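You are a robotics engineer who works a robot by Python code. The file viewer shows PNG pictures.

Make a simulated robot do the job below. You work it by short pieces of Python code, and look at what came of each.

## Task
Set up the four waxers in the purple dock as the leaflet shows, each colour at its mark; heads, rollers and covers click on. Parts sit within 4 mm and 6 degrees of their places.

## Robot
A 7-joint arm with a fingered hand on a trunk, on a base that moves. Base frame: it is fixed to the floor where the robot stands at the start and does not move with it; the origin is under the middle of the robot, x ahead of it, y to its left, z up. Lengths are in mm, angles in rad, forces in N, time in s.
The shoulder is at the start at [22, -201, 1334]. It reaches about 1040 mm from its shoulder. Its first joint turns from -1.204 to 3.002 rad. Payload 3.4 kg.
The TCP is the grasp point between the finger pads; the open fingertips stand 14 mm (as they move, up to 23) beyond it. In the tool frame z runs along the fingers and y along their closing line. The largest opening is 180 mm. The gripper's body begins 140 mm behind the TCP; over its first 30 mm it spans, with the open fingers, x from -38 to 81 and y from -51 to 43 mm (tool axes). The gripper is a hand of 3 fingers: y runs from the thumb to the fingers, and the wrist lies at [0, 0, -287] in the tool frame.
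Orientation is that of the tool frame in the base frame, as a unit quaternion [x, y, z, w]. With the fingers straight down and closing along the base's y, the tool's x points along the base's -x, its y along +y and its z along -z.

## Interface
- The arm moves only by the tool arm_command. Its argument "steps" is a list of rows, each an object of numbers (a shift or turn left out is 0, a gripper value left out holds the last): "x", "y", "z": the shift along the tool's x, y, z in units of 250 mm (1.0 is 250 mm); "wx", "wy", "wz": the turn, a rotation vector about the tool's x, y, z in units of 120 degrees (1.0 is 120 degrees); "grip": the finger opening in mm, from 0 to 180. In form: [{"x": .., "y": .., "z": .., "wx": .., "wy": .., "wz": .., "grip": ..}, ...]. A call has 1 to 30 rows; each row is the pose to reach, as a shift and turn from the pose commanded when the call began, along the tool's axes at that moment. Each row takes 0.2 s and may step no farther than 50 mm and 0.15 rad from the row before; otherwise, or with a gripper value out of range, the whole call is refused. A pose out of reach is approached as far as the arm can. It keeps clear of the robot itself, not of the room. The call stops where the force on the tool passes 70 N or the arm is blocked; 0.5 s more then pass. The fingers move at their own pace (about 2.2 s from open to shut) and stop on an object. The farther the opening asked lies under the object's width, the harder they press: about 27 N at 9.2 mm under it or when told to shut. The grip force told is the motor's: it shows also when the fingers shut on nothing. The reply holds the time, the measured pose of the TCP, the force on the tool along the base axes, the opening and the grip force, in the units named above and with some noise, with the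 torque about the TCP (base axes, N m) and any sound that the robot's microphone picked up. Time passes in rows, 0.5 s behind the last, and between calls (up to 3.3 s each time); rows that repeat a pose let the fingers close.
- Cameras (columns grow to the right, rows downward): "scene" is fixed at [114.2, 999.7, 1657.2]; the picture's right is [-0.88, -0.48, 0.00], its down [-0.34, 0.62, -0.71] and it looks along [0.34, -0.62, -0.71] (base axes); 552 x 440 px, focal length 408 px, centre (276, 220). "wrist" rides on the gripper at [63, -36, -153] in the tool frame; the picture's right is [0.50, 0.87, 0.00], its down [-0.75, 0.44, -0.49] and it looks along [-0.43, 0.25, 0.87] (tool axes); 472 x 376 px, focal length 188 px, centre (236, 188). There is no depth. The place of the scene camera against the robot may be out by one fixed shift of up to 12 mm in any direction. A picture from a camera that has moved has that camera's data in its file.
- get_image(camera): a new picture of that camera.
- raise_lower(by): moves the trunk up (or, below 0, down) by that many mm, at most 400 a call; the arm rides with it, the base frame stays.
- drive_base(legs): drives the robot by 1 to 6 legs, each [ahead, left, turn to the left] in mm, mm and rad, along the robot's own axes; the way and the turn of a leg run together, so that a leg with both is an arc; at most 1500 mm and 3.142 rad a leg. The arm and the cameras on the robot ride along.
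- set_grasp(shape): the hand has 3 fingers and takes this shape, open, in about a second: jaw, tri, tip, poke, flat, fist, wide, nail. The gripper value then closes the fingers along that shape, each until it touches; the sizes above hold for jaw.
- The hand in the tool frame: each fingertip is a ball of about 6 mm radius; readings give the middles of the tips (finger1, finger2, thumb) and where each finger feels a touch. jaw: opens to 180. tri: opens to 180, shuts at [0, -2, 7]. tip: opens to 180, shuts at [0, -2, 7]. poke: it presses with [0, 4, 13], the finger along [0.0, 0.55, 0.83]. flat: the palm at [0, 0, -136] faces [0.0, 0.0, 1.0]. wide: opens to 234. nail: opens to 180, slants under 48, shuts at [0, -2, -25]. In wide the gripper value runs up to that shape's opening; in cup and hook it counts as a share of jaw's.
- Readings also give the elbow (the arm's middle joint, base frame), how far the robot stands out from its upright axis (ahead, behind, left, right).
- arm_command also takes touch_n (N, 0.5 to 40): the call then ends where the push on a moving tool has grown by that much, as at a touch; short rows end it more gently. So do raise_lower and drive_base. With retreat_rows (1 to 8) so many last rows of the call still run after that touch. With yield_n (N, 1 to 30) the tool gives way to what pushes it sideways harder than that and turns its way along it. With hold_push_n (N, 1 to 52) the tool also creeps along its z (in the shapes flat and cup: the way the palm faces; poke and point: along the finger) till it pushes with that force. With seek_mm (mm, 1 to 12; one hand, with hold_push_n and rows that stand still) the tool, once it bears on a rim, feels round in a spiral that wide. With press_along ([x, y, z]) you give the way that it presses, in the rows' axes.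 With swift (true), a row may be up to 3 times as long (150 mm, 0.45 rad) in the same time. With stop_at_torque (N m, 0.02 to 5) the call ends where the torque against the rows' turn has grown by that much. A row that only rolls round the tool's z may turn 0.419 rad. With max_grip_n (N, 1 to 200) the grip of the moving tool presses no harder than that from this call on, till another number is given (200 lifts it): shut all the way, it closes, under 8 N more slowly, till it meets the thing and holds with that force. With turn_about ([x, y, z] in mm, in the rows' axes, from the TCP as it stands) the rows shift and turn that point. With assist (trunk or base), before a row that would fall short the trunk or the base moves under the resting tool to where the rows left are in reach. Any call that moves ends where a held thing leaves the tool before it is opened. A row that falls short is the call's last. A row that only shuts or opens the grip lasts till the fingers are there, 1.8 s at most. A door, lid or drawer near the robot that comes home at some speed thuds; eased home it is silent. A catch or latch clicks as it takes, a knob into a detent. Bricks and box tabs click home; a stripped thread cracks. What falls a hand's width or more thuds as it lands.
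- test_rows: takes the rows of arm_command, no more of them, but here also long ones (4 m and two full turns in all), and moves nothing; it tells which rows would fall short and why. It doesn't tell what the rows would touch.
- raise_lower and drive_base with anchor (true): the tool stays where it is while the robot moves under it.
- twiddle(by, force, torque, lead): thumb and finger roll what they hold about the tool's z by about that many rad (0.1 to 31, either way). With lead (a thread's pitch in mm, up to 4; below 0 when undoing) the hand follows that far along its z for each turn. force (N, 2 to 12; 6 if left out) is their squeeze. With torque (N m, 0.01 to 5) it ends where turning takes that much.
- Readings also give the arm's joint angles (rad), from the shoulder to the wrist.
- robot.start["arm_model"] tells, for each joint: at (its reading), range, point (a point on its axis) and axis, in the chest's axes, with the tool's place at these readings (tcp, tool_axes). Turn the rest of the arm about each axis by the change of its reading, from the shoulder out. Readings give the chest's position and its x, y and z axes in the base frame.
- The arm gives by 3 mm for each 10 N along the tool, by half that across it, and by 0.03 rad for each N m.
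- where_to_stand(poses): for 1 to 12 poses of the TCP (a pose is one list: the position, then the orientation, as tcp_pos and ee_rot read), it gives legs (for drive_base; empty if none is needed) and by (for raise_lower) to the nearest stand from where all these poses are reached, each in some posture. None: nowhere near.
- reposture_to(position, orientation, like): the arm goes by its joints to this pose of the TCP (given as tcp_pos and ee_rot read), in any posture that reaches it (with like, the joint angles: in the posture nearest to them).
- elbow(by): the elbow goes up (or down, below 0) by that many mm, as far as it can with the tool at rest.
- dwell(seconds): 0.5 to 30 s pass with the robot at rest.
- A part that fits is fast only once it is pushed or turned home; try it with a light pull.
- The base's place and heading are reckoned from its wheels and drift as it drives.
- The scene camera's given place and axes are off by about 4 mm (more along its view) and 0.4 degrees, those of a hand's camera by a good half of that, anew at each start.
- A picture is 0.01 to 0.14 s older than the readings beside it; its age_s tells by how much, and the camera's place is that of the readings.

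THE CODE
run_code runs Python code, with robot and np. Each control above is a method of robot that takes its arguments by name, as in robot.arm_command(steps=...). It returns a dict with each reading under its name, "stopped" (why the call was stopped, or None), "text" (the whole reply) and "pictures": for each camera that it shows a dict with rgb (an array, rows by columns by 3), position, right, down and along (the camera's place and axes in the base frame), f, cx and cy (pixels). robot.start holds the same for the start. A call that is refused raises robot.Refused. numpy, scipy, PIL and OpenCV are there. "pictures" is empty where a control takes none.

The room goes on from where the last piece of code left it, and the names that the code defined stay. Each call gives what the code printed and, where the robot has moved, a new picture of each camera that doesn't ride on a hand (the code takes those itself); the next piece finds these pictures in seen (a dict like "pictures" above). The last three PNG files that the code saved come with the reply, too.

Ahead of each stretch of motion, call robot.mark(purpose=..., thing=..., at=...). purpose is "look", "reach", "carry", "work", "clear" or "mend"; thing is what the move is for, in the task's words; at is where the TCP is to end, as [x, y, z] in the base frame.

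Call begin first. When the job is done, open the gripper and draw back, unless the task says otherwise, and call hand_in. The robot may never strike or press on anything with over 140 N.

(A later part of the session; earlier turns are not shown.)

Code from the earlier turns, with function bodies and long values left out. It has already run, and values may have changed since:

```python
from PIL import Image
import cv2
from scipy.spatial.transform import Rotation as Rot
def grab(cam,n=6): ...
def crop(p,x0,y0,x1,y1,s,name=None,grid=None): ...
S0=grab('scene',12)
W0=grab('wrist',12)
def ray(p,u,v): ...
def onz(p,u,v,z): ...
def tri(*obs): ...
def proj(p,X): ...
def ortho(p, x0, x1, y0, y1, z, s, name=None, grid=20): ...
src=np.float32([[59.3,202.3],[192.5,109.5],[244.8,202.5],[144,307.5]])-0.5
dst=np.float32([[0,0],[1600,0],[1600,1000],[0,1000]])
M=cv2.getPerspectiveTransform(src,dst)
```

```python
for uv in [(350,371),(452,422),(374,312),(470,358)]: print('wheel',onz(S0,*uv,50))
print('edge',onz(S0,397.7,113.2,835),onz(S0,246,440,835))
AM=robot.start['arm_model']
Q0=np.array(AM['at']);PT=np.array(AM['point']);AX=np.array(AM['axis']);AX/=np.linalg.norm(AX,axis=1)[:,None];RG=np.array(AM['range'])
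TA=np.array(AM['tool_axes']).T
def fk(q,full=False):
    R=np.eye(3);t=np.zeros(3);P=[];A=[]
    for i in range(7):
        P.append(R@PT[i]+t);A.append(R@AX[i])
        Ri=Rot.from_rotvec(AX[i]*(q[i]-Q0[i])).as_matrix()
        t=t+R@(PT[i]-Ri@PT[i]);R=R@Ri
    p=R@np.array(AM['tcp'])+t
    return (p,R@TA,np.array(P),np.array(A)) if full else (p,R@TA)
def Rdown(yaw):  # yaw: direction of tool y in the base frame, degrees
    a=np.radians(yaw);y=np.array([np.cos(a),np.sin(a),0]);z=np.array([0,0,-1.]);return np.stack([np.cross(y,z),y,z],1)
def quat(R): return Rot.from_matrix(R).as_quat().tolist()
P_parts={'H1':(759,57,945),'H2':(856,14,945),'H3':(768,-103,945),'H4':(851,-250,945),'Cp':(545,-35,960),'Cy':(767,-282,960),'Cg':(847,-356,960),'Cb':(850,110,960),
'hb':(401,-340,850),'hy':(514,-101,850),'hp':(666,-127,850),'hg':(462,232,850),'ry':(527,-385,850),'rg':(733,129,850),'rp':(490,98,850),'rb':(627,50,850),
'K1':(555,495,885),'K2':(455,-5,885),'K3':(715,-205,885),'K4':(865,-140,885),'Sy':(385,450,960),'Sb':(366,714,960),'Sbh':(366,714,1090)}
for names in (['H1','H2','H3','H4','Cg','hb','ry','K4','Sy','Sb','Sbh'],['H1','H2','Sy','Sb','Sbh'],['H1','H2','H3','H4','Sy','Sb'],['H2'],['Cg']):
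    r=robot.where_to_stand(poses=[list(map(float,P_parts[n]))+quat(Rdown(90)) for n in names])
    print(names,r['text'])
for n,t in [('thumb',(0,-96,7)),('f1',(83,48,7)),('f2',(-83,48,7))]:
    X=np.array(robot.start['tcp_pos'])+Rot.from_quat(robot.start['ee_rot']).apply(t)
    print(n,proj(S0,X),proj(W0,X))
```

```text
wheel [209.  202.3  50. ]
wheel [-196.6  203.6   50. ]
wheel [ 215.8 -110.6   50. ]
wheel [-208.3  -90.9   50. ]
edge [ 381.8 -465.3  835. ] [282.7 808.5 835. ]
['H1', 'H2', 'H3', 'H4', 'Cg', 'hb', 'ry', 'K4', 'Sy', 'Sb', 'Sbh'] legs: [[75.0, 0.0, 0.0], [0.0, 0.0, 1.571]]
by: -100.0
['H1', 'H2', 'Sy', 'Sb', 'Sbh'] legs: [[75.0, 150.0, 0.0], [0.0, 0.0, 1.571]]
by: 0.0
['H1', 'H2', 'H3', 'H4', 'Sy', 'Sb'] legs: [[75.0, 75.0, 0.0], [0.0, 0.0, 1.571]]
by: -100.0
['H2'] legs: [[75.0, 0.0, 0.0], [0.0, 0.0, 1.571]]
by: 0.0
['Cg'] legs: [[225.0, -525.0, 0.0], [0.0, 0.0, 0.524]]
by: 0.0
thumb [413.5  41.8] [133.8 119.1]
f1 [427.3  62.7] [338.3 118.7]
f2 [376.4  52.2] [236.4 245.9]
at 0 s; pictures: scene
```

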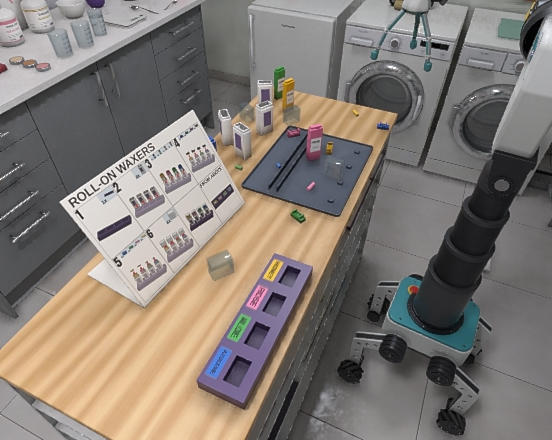

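```python
ST=dict(robot.start)
CMD=[np.array(ST['tcp_pos'],float),Rot.from_quat(ST['ee_rot']).as_matrix()]
def row(p0,R0,p,R,g=None):
    d=R0.T@(np.asarray(p,float)-p0)/250; w=Rot.from_matrix(R0.T@R).as_rotvec()/np.radians(120)
    o=dict(x=float(d[0]),y=float(d[1]),z=float(d[2]),wx=float(w[0]),wy=float(w[1]),wz=float(w[2]))
    if g is not None:o['grip']=float(g)
    return o
def Rz(a): return Rot.from_euler('z',a,degrees=True).as_matrix()
def sim(base,dz,poses):
    B=Rz(base[2]);rows=[]
    for p,yaw in poses:
        pl=B.T@(np.array(p,float)-[base[0],base[1],dz]);rows.append(row(CMD[0],CMD[1],pl,B.T@Rdown(yaw)))
    return robot.test_rows(steps=rows)
base=(85,0,94.4)
for n,p in P_parts.items():
    r=sim(base,-100,[((600,0,1080),184),((p[0],p[1],p[2]+120),184),(p,184)])
    print(n,r['text'].replace('\n',' | '))
print(r.keys())
```

```text
[37.0, -721.0, 1038.0], [-48.0, -864.0, 1038.0]]
H3 would fall short: row 1, 2, 3 (row 1: joint 2, 6 at its end (1 is at the shoulder); short by 81.0 mm and 0.0 rad; another posture of the arm reaches the last pose; with assist the robot looks for a place from which the rows are in reach) | fingertips at the last pose, as now bent (base frame): [[-239.0, -622.0, 1037.0], [-73.0, -624.0, 1038.0], [-157.0, -767.0, 1038.0]]
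H4 would fall short: row 1, 2, 3 (row 1: joint 2, 6 at its end (1 is at the shoulder); short by 81.0 mm and 0.0 rad; another posture of the arm reaches the last pose; with assist the robot looks for a place from which the rows are in reach) | fingertips at the last pose, as now bent (base frame): [[-392.0, -694.0, 1037.0], [-226.0, -695.0, 1038.0], [-310.0, -838.0, 1038.0]]
Cp would fall short: row 1, 2, 3 (row 1: joint 2, 6 at its end (1 is at the shoulder); short by 81.0 mm and 0.0 rad; another posture of the arm reaches the last pose; with assist the robot looks for a place from which the rows are in reach) | fingertips at the last pose, as now bent (base frame): [[-154.0, -405.0, 1052.0], [12.0, -407.0, 1053.0], [-72.0, -550.0, 1053.0]]
Cy would fall short: row 1, 2, 3 (row 1: joint 2, 6 at its end (1 is at the shoulder); short by 81.0 mm and 0.0 rad; another posture of the arm reaches the last pose; with assist the robot looks for a place from which the rows are in reach) | fingertips at the last pose, as now bent (base frame): [[-418.0, -607.0, 1052.0], [-252.0, -609.0, 1052.0], [-336.0, -752.0, 1052.0]]
Cg would fall short: row 1, 2, 3 (row 1: joint 2, 6 at its end (1 is at the shoulder); short by 81.0 mm and 0.0 rad; another posture of the arm reaches the last pose; with assist the robot looks for a place from which the rows are in reach) | fingertips at the last pose, as now bent (base frame): [[-498.0, -681.0, 1052.0], [-332.0, -683.0, 1052.0], [-416.0, -826.0, 1052.0]]
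Cb would fall short: row 1, 2 (row 1: joint 2, 6 at its end (1 is at the shoulder); short by 81.0 mm and 0.0 rad; another posture of the arm reaches the last pose; with assist the robot looks for a place from which the rows are in reach) | fingertips at the last pose, as now bent (base frame): [[-33.0, -721.0, 1053.0], [133.0, -722.0, 1053.0], [49.0, -865.0, 1053.0]]
hb would fall short: row 1, 2, 3 (row 1: joint 2, 6 at its end (1 is at the shoulder); short by 81.0 mm and 0.0 rad; another posture of the arm reaches the last pose; with assist the robot looks for a place from which the rows are in reach) | fingertips at the last pose, as now bent (base frame): [[-447.0, -238.0, 941.0], [-281.0, -240.0, 942.0], [-365.0, -383.0, 942.0]]
hy would fall short: row 1, 2, 3 (row 1: joint 2, 6 at its end (1 is at the shoulder); short by 81.0 mm and 0.0 rad; another posture of the arm reaches the last pose; with assist the robot looks for a place from which the rows are in reach) | fingertips at the last pose, as now bent (base frame): [[-217.0, -369.0, 942.0], [-51.0, -371.0, 942.0], [-135.0, -514.0, 942.0]]
hp would fall short: row 1, 2, 3 (row 1: joint 2, 6 at its end (1 is at the shoulder); short by 81.0 mm and 0.0 rad; another posture of the arm reaches the last pose; with assist the robot looks for a place from which the rows are in reach) | fingertips at the last pose, as now bent (base frame): [[-255.0, -519.0, 942.0], [-89.0, -520.0, 943.0], [-173.0, -664.0, 943.0]]
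hg would fall short: row 1, 2 (row 1: joint 2, 6 at its end (1 is at the shoulder); short by 81.0 mm and 0.0 rad; another posture of the arm reaches the last pose; with assist the robot looks for a place from which the rows are in reach) | fingertips at the last pose, as now bent (base frame): [[119.0, -344.0, 943.0], [285.0, -345.0, 943.0], [201.0, -488.0, 943.0]]
ry would fall short: row 1, 2, 3 (row 1: joint 2, 6 at its end (1 is at the shoulder); short by 81.0 mm and 0.0 rad; another posture of the arm reaches the last pose; with assist the robot looks for a place from which the rows are in reach) | fingertips at the last pose, as now bent (base frame): [[-501.0, -360.0, 942.0], [-335.0, -362.0, 942.0], [-420.0, -505.0, 942.0]]
rg would fall short: row 1, 2 (row 1: joint 2, 6 at its end (1 is at the shoulder); short by 81.0 mm and 0.0 rad; another posture of the arm reaches the last pose; with assist the robot looks for a place from which the rows are in reach) | fingertips at the last pose, as now bent (base frame): [[-5.0, -606.0, 943.0], [161.0, -607.0, 943.0], [77.0, -750.0, 943.0]]
rp would fall short: row 1, 2, 3 (row 1: joint 2, 6 at its end (1 is at the shoulder); short by 81.0 mm and 0.0 rad; another posture of the arm reaches the last pose; with assist the robot looks for a place from which the rows are in reach) | fingertips at the last pose, as now bent (base frame): [[-17.0, -361.0, 942.0], [149.0, -362.0, 943.0], [65.0, -506.0, 943.0]]
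rb would fall short: row 1, 2, 3 (row 1: joint 2, 6 at its end (1 is at the shoulder); short by 81.0 mm and 0.0 rad; another posture of the arm reaches the last pose; with assist the robot looks for a place from which the rows are in reach) | fingertips at the last pose, as now bent (base frame): [[-76.0, -494.0, 943.0], [90.0, -495.0, 943.0], [6.0, -639.0, 943.0]]
K1 would fall short: row 1, 2 (row 1: joint 2, 6 at its end (1 is at the shoulder); short by 81.0 mm and 0.0 rad; another posture of the arm reaches the last pose; with assist the robot looks for a place from which the rows are in reach) | fingertips at the last pose, as now bent (base frame): [[374.0, -457.0, 978.0], [540.0, -458.0, 979.0], [455.0, -601.0, 979.0]]
K2 would fall short: row 1, 2, 3 (row 1: joint 2, 6 at its end (1 is at the shoulder); short by 81.0 mm and 0.0 rad; the last pose is in reach with the trunk moved by 100.0 mm; with assist the robot looks for a place from which the rows are in reach) | fingertips at the last pose, as now bent (base frame): [[-117.0, -318.0, 977.0], [49.0, -319.0, 977.0], [-35.0, -463.0, 977.0]]
K3 would fall short: row 1, 2, 3 (row 1: joint 2, 6 at its end (1 is at the shoulder); short by 81.0 mm and 0.0 rad; another posture of the arm reaches the last pose; with assist the robot looks for a place from which the rows are in reach) | fingertips at the last pose, as now bent (base frame): [[-337.0, -562.0, 977.0], [-171.0, -563.0, 977.0], [-255.0, -706.0, 978.0]]
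K4 would fall short: row 1, 2, 3 (row 1: joint 2, 6 at its end (1 is at the shoulder); short by 81.0 mm and 0.0 rad; another posture of the arm reaches the last pose; with assist the robot looks for a place from which the rows are in reach) | fingertips at the last pose, as now bent (base frame): [[-284.0, -716.0, 978.0], [-118.0, -718.0, 978.0], [-202.0, -861.0, 978.0]]
Sy would fall short: row 1, 2 (row 1: joint 2, 6 at its end (1 is at the shoulder); short by 81.0 mm and 0.0 rad; another posture of the arm reaches the last pose; with assist the robot looks for a place from which the rows are in reach) | fingertips at the last pose, as now bent (base frame): [[342.0, -284.0, 1053.0], [508.0, -285.0, 1053.0], [424.0, -428.0, 1053.0]]
Sb would fall short: row 1, 2 (row 1: joint 2, 6 at its end (1 is at the shoulder); short by 81.0 mm and 0.0 rad; another posture of the arm reaches the last pose; with assist the robot looks for a place from which the rows are in reach) | fingertips at the last pose, as now bent (base frame): [[607.0, -285.0, 1053.0], [773.0, -287.0, 1054.0], [688.0, -430.0, 1054.0]]
Sbh would fall short: row 1, 2, 3 (row 1: joint 2, 6 at its end (1 is at the shoulder); short by 81.0 mm and 0.0 rad; another posture of the arm reaches the last pose; with assist the robot looks for a place from which the rows are in reach) | fingertips at the last pose, as now bent (base frame): [[606.0, -285.0, 1183.0], [772.0, -286.0, 1184.0], [688.0, -430.0, 1184.0]]
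dict_keys(['stopped', 'text', 'would fall short', 'fingertips at the last pose, as now bent (base frame)', 'pictures'])
at 0 s; pictures: scene
```

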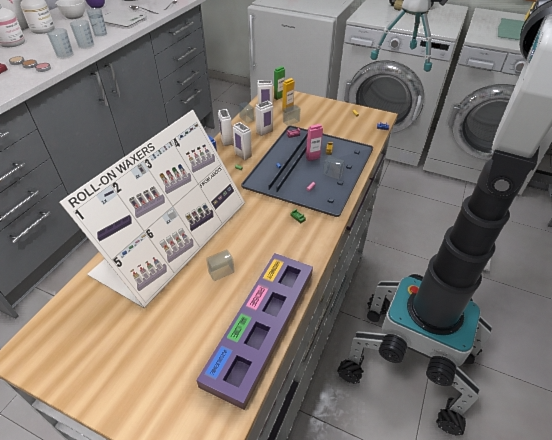

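```python
def rv(a,t):
    K=np.array([[0,-a[2],a[1]],[a[2],0,-a[0]],[-a[1],a[0],0]]);return np.eye(3)+np.sin(t)*K+(1-np.cos(t))*K@K
TCP0=np.array(AM['tcp'])
def fk(q):
    R=np.eye(3);t=np.zeros(3);P=np.zeros((7,3));A=np.zeros((7,3))
    for i in range(7):
        P[i]=R@PT[i]+t;A[i]=R@AX[i]
        Ri=rv(AX[i],q[i]-Q0[i]);t=t+R@(PT[i]-Ri@PT[i]);R=R@Ri
    return R@TCP0+t,R@TA,P,A
def ik(p,R,q,it=60,mid=0.0,marg=0.04,free7=True):
    q=q.copy();lo=RG[:,0]+marg;hi=RG[:,1]-marg
    if free7: lo=lo.copy();hi=hi.copy();lo[6]=-20;hi[6]=20
    for k in range(it):
        pp,RR,P,A=fk(q)
        E=R@RR.T; w=cv2.Rodrigues(E)[0].ravel()
        e=np.r_[(p-pp)/300,w]
        J=np.vstack([np.cross(A,pp-P).T/300,A.T])
        act=np.ones(7)
        for _ in range(3):
            Jw=J*act;Jp=Jw.T@np.linalg.inv(Jw@Jw.T+1e-4*np.eye(6))
            dq=Jp@e
            if mid and k<it-6:
                u=(2*q-RG.sum(1))/(RG[:,1]-RG[:,0]);u[6]=0;g=-mid*u**5*act
                dq=dq+g-Jp@(Jw@g)
            bad=((q<=lo+1e-6)&(dq<0))|((q>=hi-1e-6)&(dq>0))
            if not bad.any():break
            act[bad]=0
        m=np.abs(dq).max()
        if m>0.3:dq*=0.3/m
        q=np.clip(q+dq,lo,hi)
        if np.linalg.norm(e)<1e-4 and not mid:break
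    pp,RR,P,A=fk(q)
    return q,np.linalg.norm(p-pp)+300*np.linalg.norm(cv2.Rodrigues(R@RR.T)[0]),P
def tochest(base,cz,p,R):
    B=Rz(base[2]);return B.T@(np.array(p,float)-[base[0],base[1],0])-[5,-8,cz],B.T@R
rng=np.random.default_rng(0)
def sols(base,cz,p,yaw,n=40):
    pc,Rc=tochest(base,cz,p,Rdown(yaw));out=[]
    for i in range(n):
        q,e,P=ik(pc,Rc,rng.uniform(RG[:,0],RG[:,1]))
        if e<1: out.append((q,P[3]))
    return out
np.set_printoptions(precision=2)
for n in ['Sb','Sy','H2','Cp','Cg','hb']:
    s=sols((85,0,94.4),1250,P_parts[n],94,40)
    print(n,len(s))
    for q,el in sorted(s,key=lambda a:-a[1][2])[::2][:10]: print('  ',q[:6],el.round(0))
```

```text
Sb 24
   [ 2.02 -0.02  2.52  1.16  0.66  1.06] [ 375. -202.  147.]
   [ 2.01 -0.04  2.49  1.16  0.7   1.07] [ 377. -196.  145.]
   [ 2.   -0.08  2.43  1.18  0.77  1.1 ] [ 379. -184.  139.]
   [ 1.92 -0.17  2.24  1.21  0.99  1.18] [ 384. -152.  116.]
   [ 1.88 -0.17  2.44  0.87 -2.37 -1.23] [ 390. -149.   95.]
   [ 1.85 -0.19  2.34  0.86 -2.27 -1.26] [ 391. -142.   85.]
   [ 1.79 -0.23  2.18  0.84 -2.11 -1.33] [ 393. -132.   67.]
   [ 1.71 -0.26  1.97  0.82 -1.92 -1.41] [ 395. -124.   43.]
   [ 1.61  0.67 -1.7   0.81 -1.47  1.52] [ 338. -408.   12.]
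   [ 1.43  0.7  -1.33  1.24  1.43 -1.67] [ 330. -418.  -34.]
Sy 24
   [-0.47  2.53  0.07  2.28  2.05 -0.66] [ 189. -412.  270.]
   [-0.5   2.53 -0.13  1.98 -0.77  0.67] [ 196. -418.  261.]
   [ 2.38 -0.31  2.45  2.29  1.16  0.73] [293. -96. 255.]
   [-0.64  2.09  0.35  1.92 -1.27  1.11] [ 162. -522.  145.]
   [ 2.2   1.27 -2.29  2.3   1.63 -1.37] [ 140. -554.   67.]
   [ 2.11  1.26 -2.23  1.92 -1.46  1.38] [ 151. -551.   60.]
   [-1.11  1.87  1.01  1.92 -1.48  1.41] [ 151. -553.   51.]
   [ 2.    1.28 -2.1   1.92 -1.49  1.42] [ 150. -553.   47.]
   [ 1.37  1.3  -1.35  1.92 -1.61  1.61] [ 149. -556.  -16.]
   [ 1.14  1.28 -1.08  1.92 -1.65  1.68] [ 149. -554.  -40.]
H2 37
   [ 0.22  2.31 -1.59  1.64  2.82 -0.7 ] [ -35. -498.  233.]
   [2.91 0.88 1.28 1.7  0.67 0.76] [  59. -508.  222.]
   [-0.23  2.25 -1.57  1.51 -2.82 -0.77] [  66. -512.  215.]
   [-0.51  2.22 -1.56  1.45 -2.48 -0.89] [ 119. -518.  185.]
   [ 2.45  0.93  1.59  1.42 -2.3  -0.99] [ 147. -521.  160.]
   [ 1.19  2.41 -1.75  1.38 -1.19  1.21] [-230. -474.   96.]
   [-1.11  2.19 -1.54  1.38 -1.93 -1.23] [ 195. -525.   90.]
   [ 1.27  2.44 -1.65  1.77  1.75 -1.27] [-245. -465.   81.]
   [ 1.91  0.95  1.61  1.38 -1.84 -1.3 ] [ 203. -525.   68.]
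   [ 1.66  0.95  1.63  1.37 -1.65 -1.46] [ 214. -525.   20.]
Cp 11
   [-0.6   2.52 -1.79  2.4  -1.87 -0.75] [ 176. -442.  251.]
   [-0.62  2.51 -1.79  2.4  -1.86 -0.77] [ 181. -444.  246.]
   [-1.11  2.42 -1.69  2.39 -1.68 -1.19] [ 257. -470.  127.]
   [ 1.19  0.71  1.7   2.39 -1.47 -1.86] [ 268. -470. -100.]
   [ 1.14  0.71  1.72  2.39 -1.45 -1.9 ] [ 264. -468. -113.]
   [ 1.08  0.7   1.73  2.39 -1.43 -1.95] [ 258. -466. -130.]
Cg 20
   [ 0.92  2.42 -2.37  1.05  2.82 -1.04] [-215. -463.  150.]
   [0.89 1.85 2.53 1.2  1.29 1.36] [ -97. -557.   62.]
   [ 1.18  1.83  2.24  0.77 -1.85 -1.45] [-104. -558.   33.]
   [1.56 1.76 1.6  1.21 1.56 1.55] [ -86. -565.    4.]
   [-1.11  1.35 -2.15  1.2   1.7   1.66] [ -88. -563.  -29.]
   [-1.11  1.3  -2.29  0.77 -1.29 -1.68] [-104. -558.  -33.]
   [-1.11  1.3  -2.29  0.77 -1.29 -1.68] [-104. -558.  -33.]
   [2.13 1.81 0.85 1.2  1.74 1.69] [ -90. -562.  -38.]
   [ 2.18  1.88  0.56  0.78 -1.14 -1.74] [-107. -555.  -50.]
   [ 2.31  1.96  0.19  0.81 -0.9  -1.84] [-116. -547.  -76.]
hb 16
   [ 1.08  2.1   2.52  1.96 -1.62 -1.  ] [-180. -516.   79.]
   [1.61 1.9  1.91 2.33 1.84 1.31] [-135. -548.  -12.]
   [ 2.33  1.97  0.96  1.96 -1.28 -1.57] [-121. -538. -103.]
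   [2.64 2.05 0.72 2.33 1.99 1.73] [ -97. -526. -157.]
   [2.65 2.06 0.7  2.33 1.99 1.74] [ -97. -525. -160.]
   [2.7  2.09 0.64 2.32 2.01 1.78] [ -94. -519. -173.]
   [2.71 2.1  0.63 2.32 2.01 1.79] [ -93. -517. -177.]
   [2.72 2.11 0.61 2.32 2.02 1.8 ] [ -93. -515. -181.]
at 0 s; pictures: none, as the robot has not moved
```

```python
qs=np.array([1.45,1.3,-1.45,1.7,-1.55,1.5,0.])
def ikS(pc,Rc,seed=None):
    q=qs.copy()
    az=np.arctan2(-(pc[1]+193),pc[0]-18);d=np.hypot(pc[0]-18,pc[1]+193)
    ha=np.arccos(min(d/760,0.99));q[1]=np.clip(az+ha,-.3,2.45);q[3]=min(2*ha,2.4)
    # joint 7 seed
    best=None
    pp,RR,P,A=fk(q);E=RR.T@Rc;q[6]+=np.arctan2(E[1,0],E[0,0])*np.sign(A[6]@RR[:,2])
    return ik(pc,Rc,q,it=30,marg=0.08)
def okS(base,cz,p):
    q,e,P=ikS(*tochest(base,cz,p,Rdown(94)))
    return e<1 and q[0]>0.5 and q[2]<-0.5 and q[3]>0.45,q
def basex(h,y,gap=15):
    a=np.radians(h-4.45);ext=256*abs(np.cos(a))+238*abs(np.sin(a))
    return 345.6-0.0778*y-(ext+gap)
names=list(P_parts)
for h in (94.4,80,65,50):
    for y in (100,50,0,-100,-200,-300,-400,-500):
        b=(basex(h,y),y,h)
        bad=[n for n in names if not (okS(b,1290,P_parts[n])[0] and (n[0]=='S' or okS(b,1290,np.array(P_parts[n])+[0,0,120])[0]))]
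        print(h,y,round(b[0]),'not:',' '.join(bad))
```

```text
94.4 100 85 not: H1 H2 H3 H4 Cp Cy Cg hb hy hp hg ry rg rp rb K2 K3
94.4 50 88 not: H1 H3 H4 Cp Cy Cg hb hy hp hg ry rp rb K2 K3
94.4 0 92 not: H1 H3 H4 Cp Cy Cg hb hy hp ry rp rb K2 K3
94.4 -100 100 not: H3 H4 Cp Cy Cg hb hy hp ry rp K2 K3 Sb Sbh
94.4 -200 108 not: H4 Cy Cg hb hy hp ry K2 K3 Sb Sbh
94.4 -300 116 not: Cy Cg hb ry K1 K3 Sb Sbh
94.4 -400 123 not: hb ry K1 Sy Sb Sbh
94.4 -500 131 not: Cb hb ry rg K1 Sy Sb Sbh
80 100 28 not: Cp Cy Cg hb hy hp ry rp K2
80 50 32 not: Cp Cy Cg hb hy hp ry K2 K3
80 0 36 not: Cp Cy hb hy hp ry K2 K3 Sb Sbh
80 -100 44 not: hb hy ry K2 K3 Sb Sbh
80 -200 52 not: hb ry K1 Sb Sbh
80 -300 60 not: Cb hb ry K1 Sy Sb Sbh
80 -400 67 not: H2 Cb hb rg K1 Sy Sb Sbh
80 -500 75 not: H1 H2 Cb hb hg rg K1 Sy Sb Sbh
65 100 -10 not: H4 Cg hb hy
65 50 -6 not: Cg hb ry Sb Sbh
65 0 -3 not: hb ry Sb Sbh
65 -100 5 not: hb ry K1 Sb Sbh
65 -200 13 not: Cb hb ry K1 Sy Sb Sbh
65 -300 21 not: H2 Cb hb rg K1 Sy Sb Sbh
65 -400 29 not: H1 H2 Cb hb hg rg K1 K4 Sy Sb Sbh
65 -500 36 not: H1 H2 Cb hg rg rp rb K1 K4 Sy Sb Sbh
50 100 -26 not: H4 Cg hb K4 Sb Sbh
50 50 -22 not: H4 Cg Cb hb K4 Sb Sbh
50 0 -19 not: Cg Cb hb K1 K4 Sb Sbh
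50 -100 -11 not: H2 Cb hb K1 Sb Sbh
50 -200 -3 not: H2 Cb hb rg K1 K4 Sy Sb Sbh
50 -300 5 not: H1 H2 Cb hb rg K1 K4 Sy Sb Sbh
50 -400 13 not: H1 H2 Cb hg rg rb K1 K4 Sy Sb Sbh
50 -500 20 not: H1 H2 H3 H4 Cb hg rg rp rb K1 K4 Sy Sb Sbh
at 0 s; pictures: none, as the robot has not moved
```

```python
for h in (62,66,70,74):
    for y in (100,75,50):
      for cz in (1230,):
        b=(basex(h,y,10),y,h)
        bad=[n for n in names if not (okS(b,cz,P_parts[n])[0] and (n[0]=='S' or okS(b,cz,np.array(P_parts[n])+[0,0,120])[0]))]
        print(h,y,cz,round(b[0]),'not:',' '.join(bad))
b=(10,70,69)
for n in names:
    print(n,okS(b,1260,P_parts[n]))
```

```text
62 100 1230 -10 not: H4 Cg hb hy ry Sbh
62 75 1230 -8 not: H4 Cg hb ry Sb Sbh
62 50 1230 -6 not: Cg hb ry Sb Sbh
66 100 1230 -3 not: H4 Cg hb hy ry
66 75 1230 -1 not: Cg hb hy ry Sbh
66 50 1230 0 not: Cg hb hy ry Sb Sbh
70 100 1230 5 not: H4 Cp Cg hb hy ry K2
70 75 1230 7 not: Cp Cg hb hy ry
70 50 1230 9 not: Cg hb hy ry Sb Sbh
74 100 1230 15 not: Cp Cg hb hy hp ry K2 K3
74 75 1230 17 not: Cp Cg hb hy hp ry K2
74 50 1230 19 not: Cp Cg hb hy hp ry K2 Sbh
H1 (np.True_, array([ 1.42,  1.91, -1.58,  1.44, -1.5 ,  1.43,  2.24]))
H2 (np.True_, array([ 1.41,  1.77, -1.58,  1.  , -1.45,  1.45,  1.92]))
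H3 (np.True_, array([ 1.49,  2.15, -1.65,  1.36, -1.49,  1.44,  1.91]))
H4 (np.True_, array([ 1.58,  2.01, -1.71,  0.68, -1.47,  1.49,  1.37]))
Cp (np.True_, array([ 1.47,  2.46, -1.6 ,  2.17, -1.55,  1.45,  2.42]))
Cy (np.True_, array([ 1.54,  2.3 , -1.64,  1.07, -1.51,  1.51,  1.48]))
Cg (np.False_, array([ 1.53,  1.86, -2.26,  0.11, -0.84,  1.51,  0.93]))
Cb (np.True_, array([ 1.41,  1.63, -1.49,  1.  , -1.52,  1.52,  2.07]))
hb (np.False_, array([ 0.65,  2.49, -2.49,  2.05, -0.74,  0.16,  1.19]))
hy (np.True_, array([ 1.07,  2.45, -1.93,  2.14, -1.58,  0.79,  2.32]))
hp (np.True_, array([ 1.6 ,  2.37, -1.9 ,  1.66, -1.62,  1.27,  2.01]))
hg (np.True_, array([ 1.27,  1.56, -1.64,  2.14, -1.77,  1.26, -2.97]))
ry (np.False_, array([ 0.84,  2.49, -2.49,  1.68, -0.31,  0.48,  0.73]))
rg (np.True_, array([ 1.33,  1.74, -1.73,  1.45, -1.47,  1.19,  2.4 ]))
rp (np.True_, array([ 1.37,  1.98, -1.83,  2.25, -1.79,  1.18,  3.  ]))
rb (np.True_, array([ 1.43,  2.05, -1.85,  1.86, -1.62,  1.18,  2.52]))
K1 (np.True_, array([ 1.38,  0.95, -1.51,  1.26, -1.64,  1.45,  3.02]))
K2 (np.True_, array([ 1.48,  2.44, -1.86,  2.41, -1.78,  1.29,  2.7 ]))
K3 (np.True_, array([ 1.61,  2.37, -1.81,  1.41, -1.56,  1.36,  1.74]))
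K4 (np.True_, array([ 1.59,  1.89, -1.93,  0.8 , -1.32,  1.33,  1.58]))
Sy (np.True_, array([ 1.48,  0.95, -1.49,  1.77, -1.62,  1.58, -2.76]))
Sb (np.True_, array([ 1.53,  0.22, -1.51,  0.56, -1.63,  1.57, -3.24]))
Sbh (np.True_, array([ 1.71,  0.17, -1.49,  0.46, -1.6 ,  1.74, -3.29]))
at 0 s; pictures: none, as the robot has not moved
```

```python
S1=dict(S0);S1['rgb']=np.clip((S0['rgb']/255)**0.6*255,0,255)
c=crop(S1,230,100,510,440,4,None,20)
from PIL import ImageDraw
d=ImageDraw.Draw(c)
for off,col in ((0,'red'),(50,'yellow'),(100,'cyan')):
    pts=[tuple((proj(S0,[345.6-0.0778*y+off,y,0])-[230,100])*4) for y in (-465,800)]
    d.line(pts,fill=col)
c.save('a.png')
W1=dict(W0);W1['rgb']=np.clip((W0['rgb']/255)**0.6*255,0,255)
c=crop(W1,180,0,472,260,4,None,20);d=ImageDraw.Draw(c)
for off,col in ((0,'red'),(50,'yellow'),(100,'cyan')):
    pts=[tuple((proj(W0,[345.6-0.0778*y+off,y,0])-[180,0])*4) for y in (-465,800)]
    d.line(pts,fill=col)
c.save('b.png')
```

```text
at 0 s; pictures: a.png, b.png
```

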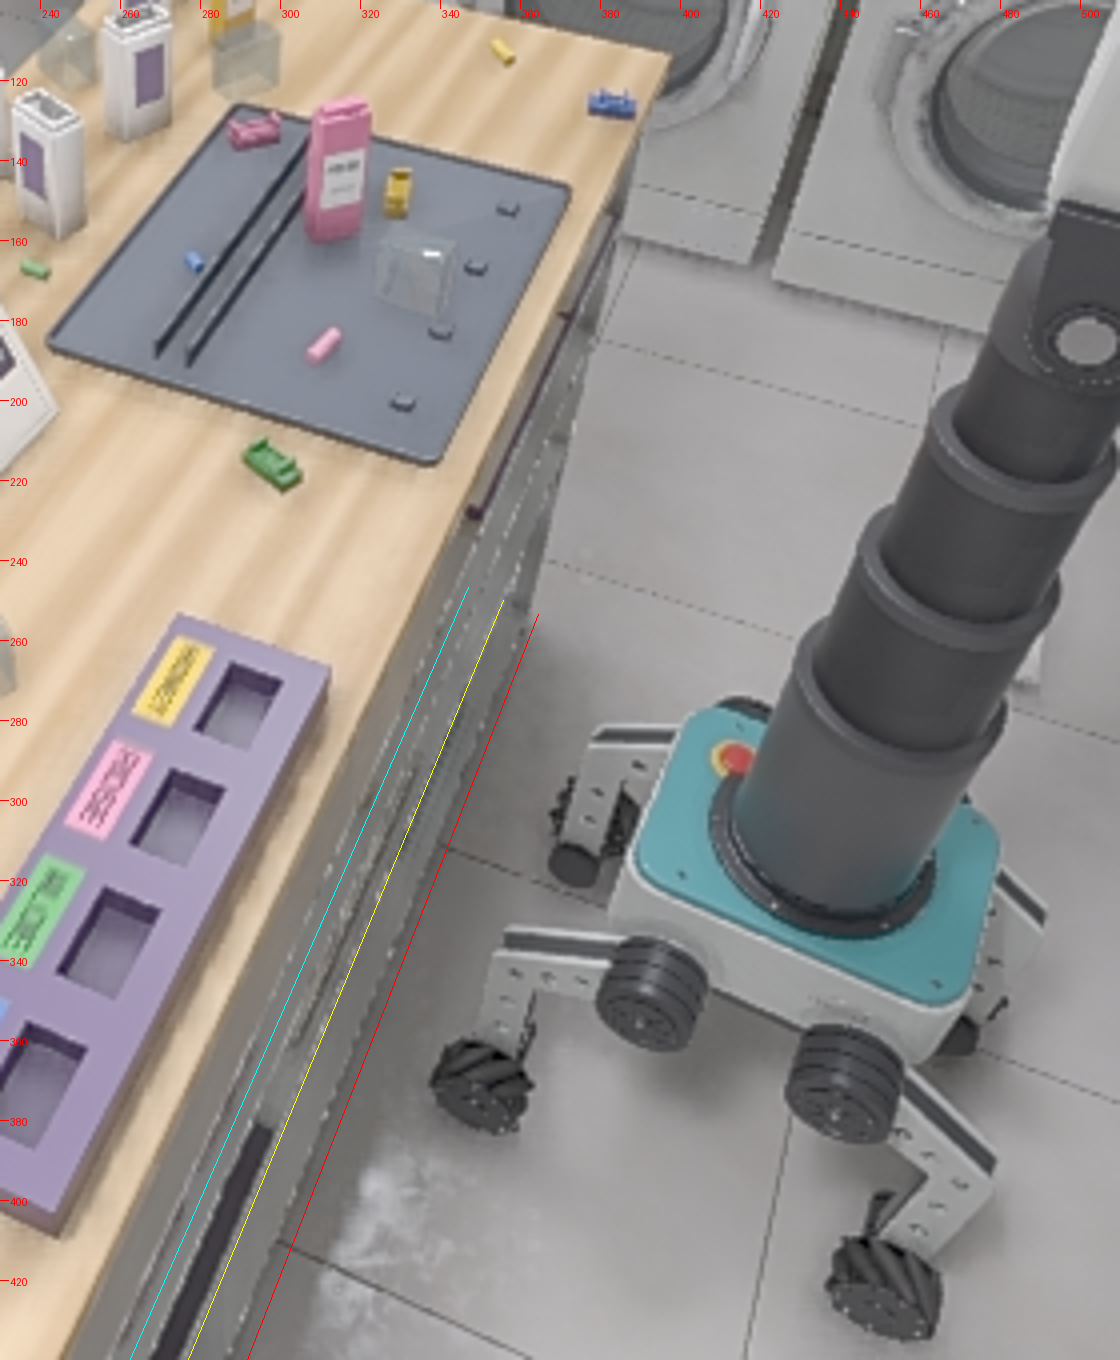

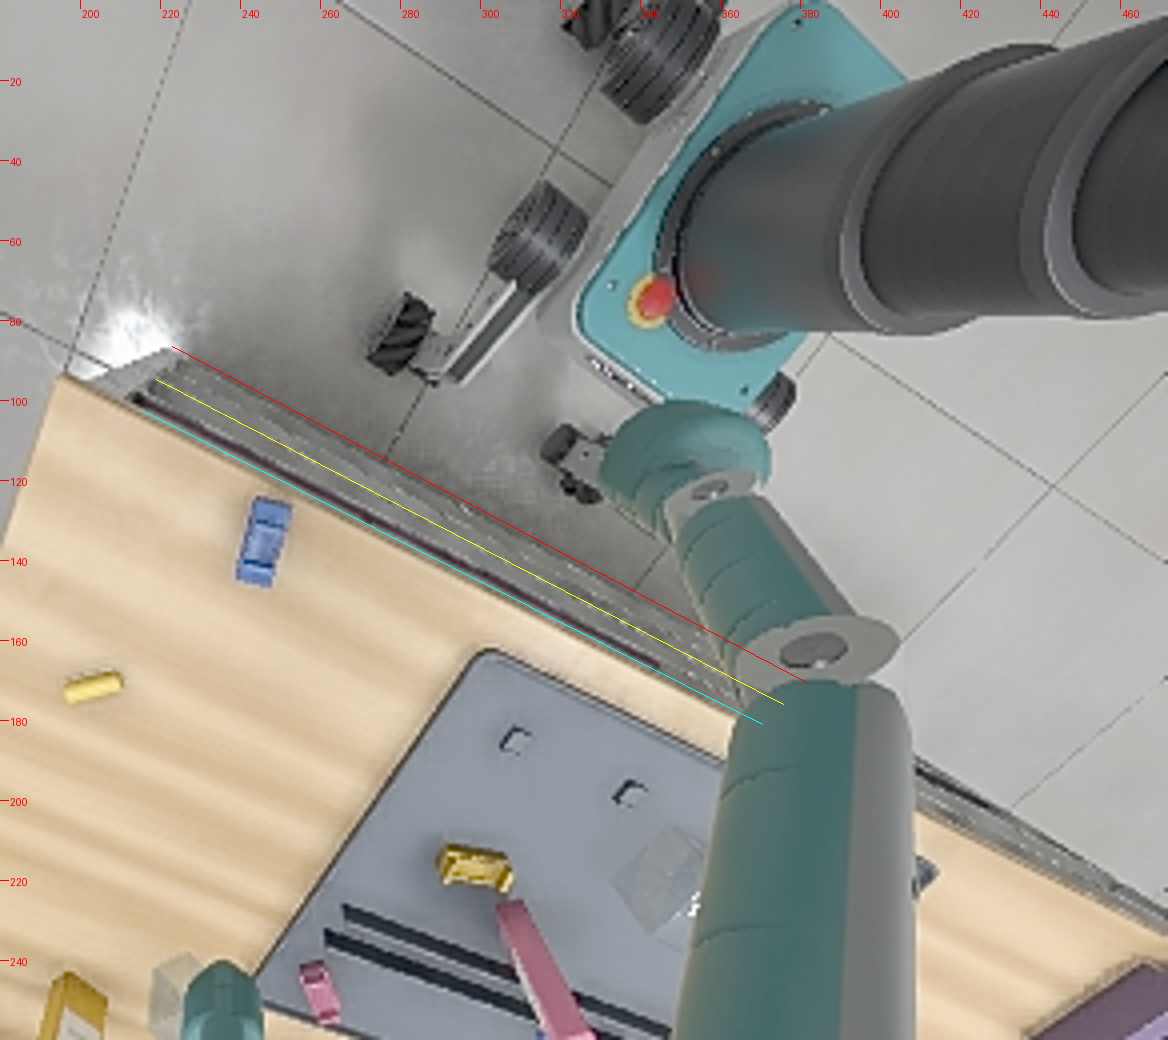

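```python
print(tri((S0,379,303),(W0,280,83)))
print(tri((S0,350,371),(W0,323,119)))
for uv in [(272,88),(274,92),(280,93),(286,90),(288,78),(282,73),(290,96),(296,95)]: print(uv,onz(W0,*uv,45))
for uv in [(337,371),(341,362),(352,360),(363,371),(356,383),(344,379)]: print(uv,onz(S0,*uv,45))
print('knee',tri((S0,378.5,284),(W0,294,94)))
print('foot',onz(W0,222,86.5,0),onz(W0,276,115,0),onz(S0,341,311,0),onz(S0,299,410,0))
```

```text
(array([ 207.12, -187.38,   25.05]), array([6.05, 6.05]))
(array([218.33, 176.4 ,  -4.09]), array([6.16, 6.16]))
(272, 88) [ 246.17 -216.77   45.  ]
(274, 92) [ 257.18 -194.88   45.  ]
(280, 93) [ 244.09 -161.67   45.  ]
(286, 90) [ 214.39 -140.92   45.  ]
(288, 78) [ 160.95 -167.67   45.  ]
(282, 73) [ 158.37 -211.23   45.  ]
(290, 96) [ 227.71 -101.65   45.  ]
(296, 95) [206.14 -74.57  45.  ]
(337, 371) [255.82 225.41  45.  ]
(341, 362) [256.29 181.64  45.  ]
(352, 360) [219.51 151.44  45.  ]
(363, 371) [162.84 174.3   45.  ]
(356, 383) [170.03 234.8   45.  ]
(344, 379) [218.2 242.7  45. ]
knee (array([ 229.33, -134.53,  223.38]), array([4.95, 4.95]))
foot [ 384.32 -471.08    0.  ] [354.83 -99.97   0.  ] [356.69 -75.6    0.  ] [328.84 422.11   0.  ]
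at 0 s; pictures: none, as the robot has not moved
```

```python
a=ortho(S0,700,920,-400,160,952,2.6,None,20);b=ortho(W0,700,920,-400,160,952,2.6,None,20)
def stack(ims,name,horiz=False):
    if horiz:
        o=Image.new('RGB',(sum(i.width+4 for i in ims),max(i.height for i in ims)));x=0
        for i in ims:o.paste(i,(x,0));x+=i.width+4
    else:
        o=Image.new('RGB',(max(i.width for i in ims),sum(i.height+4 for i in ims)));y=0
        for i in ims:o.paste(i,(0,y));y+=i.height+4
    if name:o.save(name)
    return o
stack([a,b],'a.png')
```

```text
at 0 s; pictures: a.png
```

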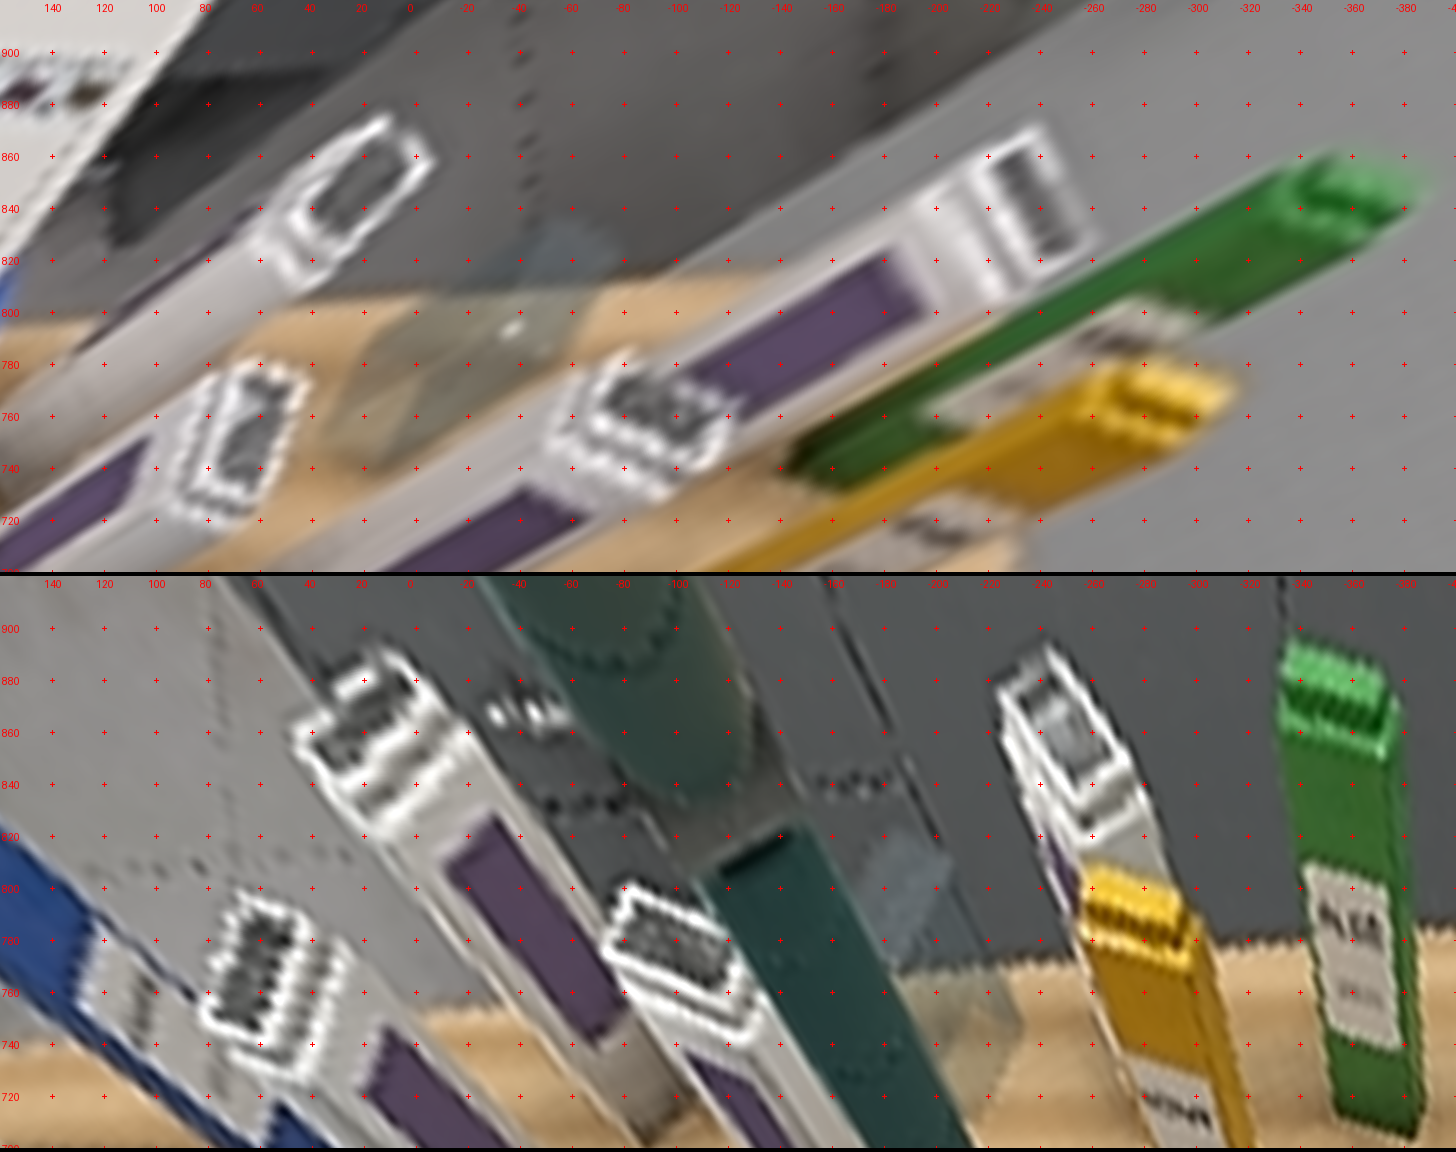

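```python
LOG=[]
def upd(r):
    global ST
    if 'tcp_pos' in r: ST=r; LOG.append({k:v for k,v in r.items() if k not in('pictures','text')})
    return r
def pose(): return np.array(ST['tcp_pos'],float),Rot.from_quat(ST['ee_rot']).as_matrix()
def yawof(R): return np.degrees(np.arctan2(R[1,1],R[0,1]))%360
def show(r=None,extra=()):
    r=r or ST
    p=np.array(r['tcp_pos']);R=Rot.from_quat(r['ee_rot']).as_matrix()
    print('t',r['time_s'],'tcp',p,'yaw %.1f'%yawof(R),'tilt',np.degrees(R[:2,2]),'F',r['force'],'w',r['grip_width'],'gf',r['gripper_force'],'stop',r['stopped'])
    print('   q',r['joint angles'],'tips',r['fingertips'])
    known={'stopped','text','time_s','tcp_pos','ee_rot','force','ft_torque','grip_width','gripper_force','shape','fingertips','joint angles','elbow','trunk travel left (down, up)','robot x, y, heading','stands out','chest position','chest axes','pictures','arm_model'}
    for k in r:
        if k not in known or k in extra: print('   ',k,r[k])
def legs_to(targets):
    x,y,h=ST['robot x, y, heading'];L=[]
    for X,Y,H in targets:
        th=np.radians(H)-h;m=h+th/2;s=np.sinc(th/2/np.pi)
        dx,dy=X-x,Y-y
        L.append([float((np.cos(m)*dx+np.sin(m)*dy)/s),float((-np.sin(m)*dx+np.cos(m)*dy)/s),float(th)]);x,y,h=X,Y,np.radians(H)
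    return L
L=legs_to([(-18,15,42),(0,75,69)]);print(L)
robot.mark(purpose='reach',thing='first heater',at=[490,300,1111])
r=upd(robot.drive_base(legs=L));print(r['text'])
W1=grab('wrist',8);crop(W1,0,0,472,376,3,'a.png',20)
```

```text
[[-10.528968342258242, 19.614064249463468, 0.7310382858376184], [60.198339925807595, 19.328448424293466, 0.47123889803846886]]
time_s: 4.0
tcp_pos: [492.8, 300.0, 1111.0]
ee_rot: [-0.565, 0.825, 0.001, -0.002]
force: [1.2, -0.5, -0.1]
ft_torque: [-0.01, 0.01, -0.02]
grip_width: 180.0
gripper_force: 0.1
shape: jaw
fingertips: [[82.6, 48.1, 6.6], [-83.2, 47.9, 6.8], [0.2, -96.4, 7.2]]
joint angles: [-0.293, 1.89, 0.274, 1.99, -1.309, 1.415, 2.061]
elbow: [561.6, -45.2, 1449.3]
trunk travel left (down, up): [-439.0, 103.0]
robot x, y, heading: [5.0, 76.3, 1.202]
stands out: [478.0, 287.0, 270.0, 653.0]
chest position: [12.8, 75.5, 1332.8]
chest axes: [[0.3596, 0.9331, -0.0081], [-0.9331, 0.3597, 0.0058], [0.0083, 0.0055, 1.0]]
at 4 s; pictures: scene, a.png
```

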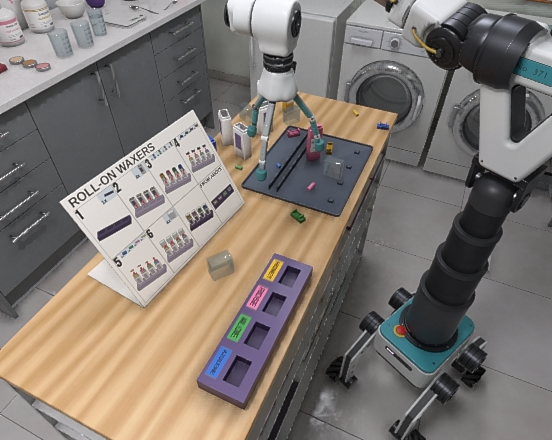

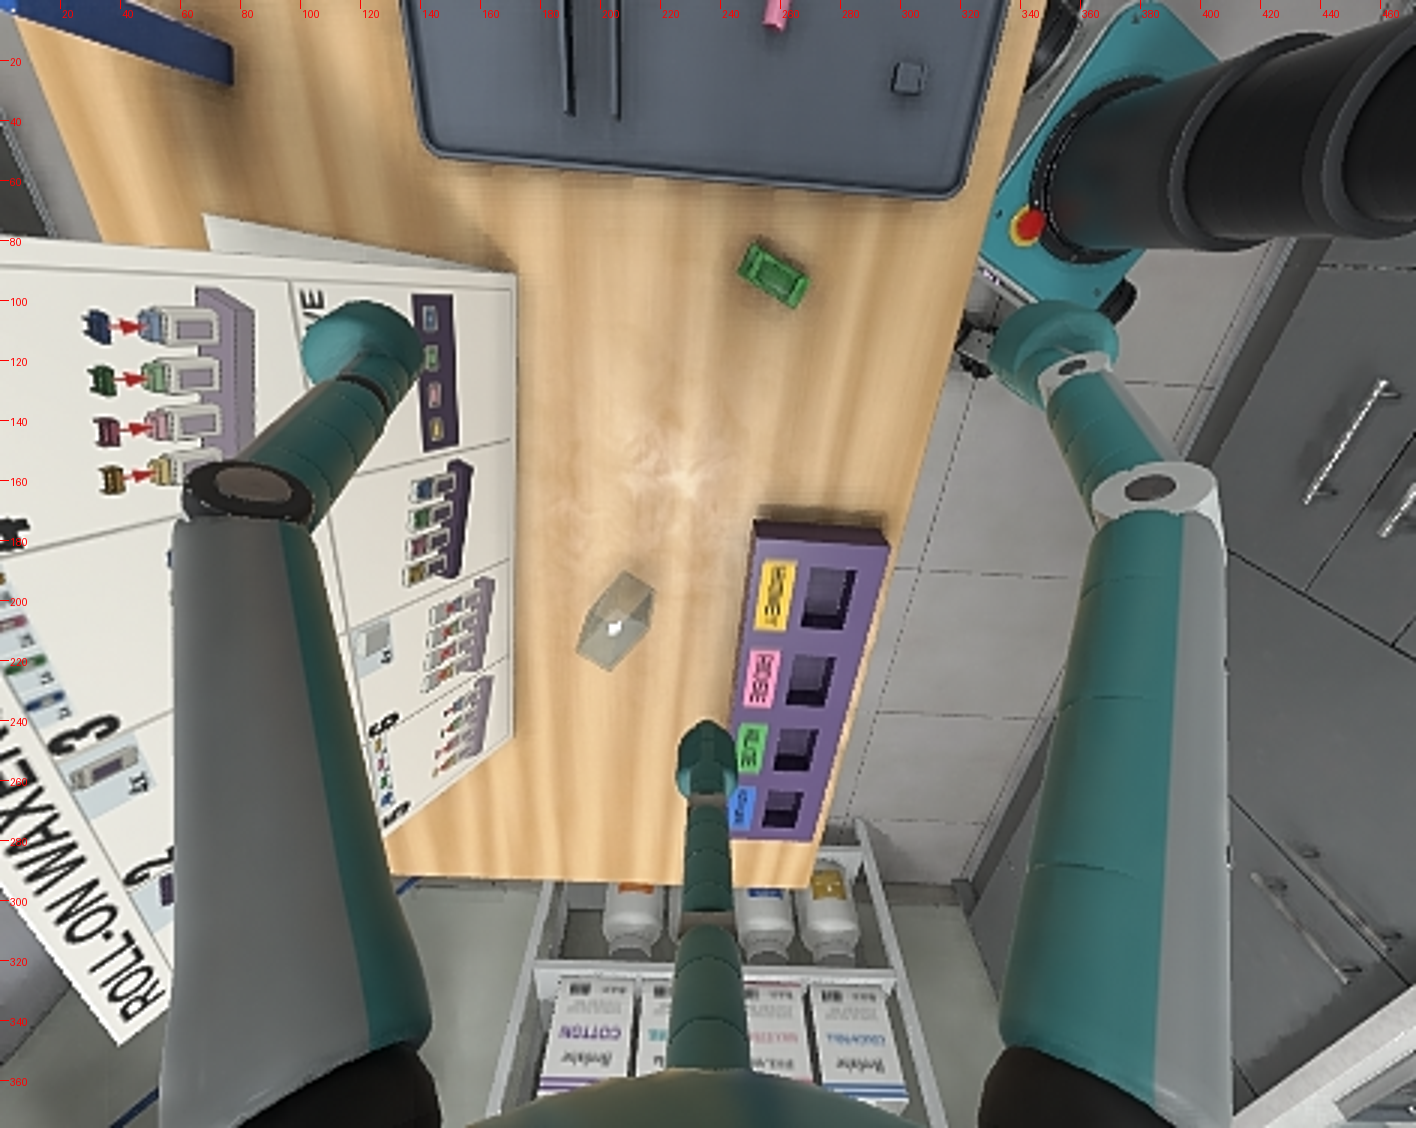

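```python
W1=grab('wrist',16)
a=crop(W1,0,85,110,185,8).rotate(-90,expand=True);b=crop(W1,105,85,180,280,6).rotate(-90,expand=True)
stack([a,b],'a.png')
stack([crop(W1,235,165,305,290,8,None,10),crop(W1,235,70,280,115,12,None,10),crop(W1,180,180,230,230,10,None,10)],'b.png',True)
def test(poses):
    p0,R0=pose();r=robot.test_rows(steps=[row(p0,R0,p,Rdown(y)) for p,y in poses]);return r['text'].split('\n')[0]
print(test([((759,57,1060),160),((759,57,935),160),((759,57,1060),160),((560,200,1080),220),((366,714,1060),274),((366,714,940),274)]))
print(test([((856,14,1060),137),((856,14,935),137),((856,14,1060),137),((560,200,1080),220),((372,626,1060),274),((372,626,940),274)]))
print(test([((768,-103,1060),242),((768,-103,935),242),((768,-103,1060),242),((560,200,1080),260),((378,538,1060),274),((378,538,940),274)]))
print(test([((851,-250,1060),207),((851,-250,935),207),((851,-250,1060),207),((560,200,1080),260),((385,450,1060),274),((385,450,940),274)]))
```

```text
every row is in reach
every row is in reach
every row is in reach
every row is in reach
at 4 s; pictures: scene, a.png, b.png
```

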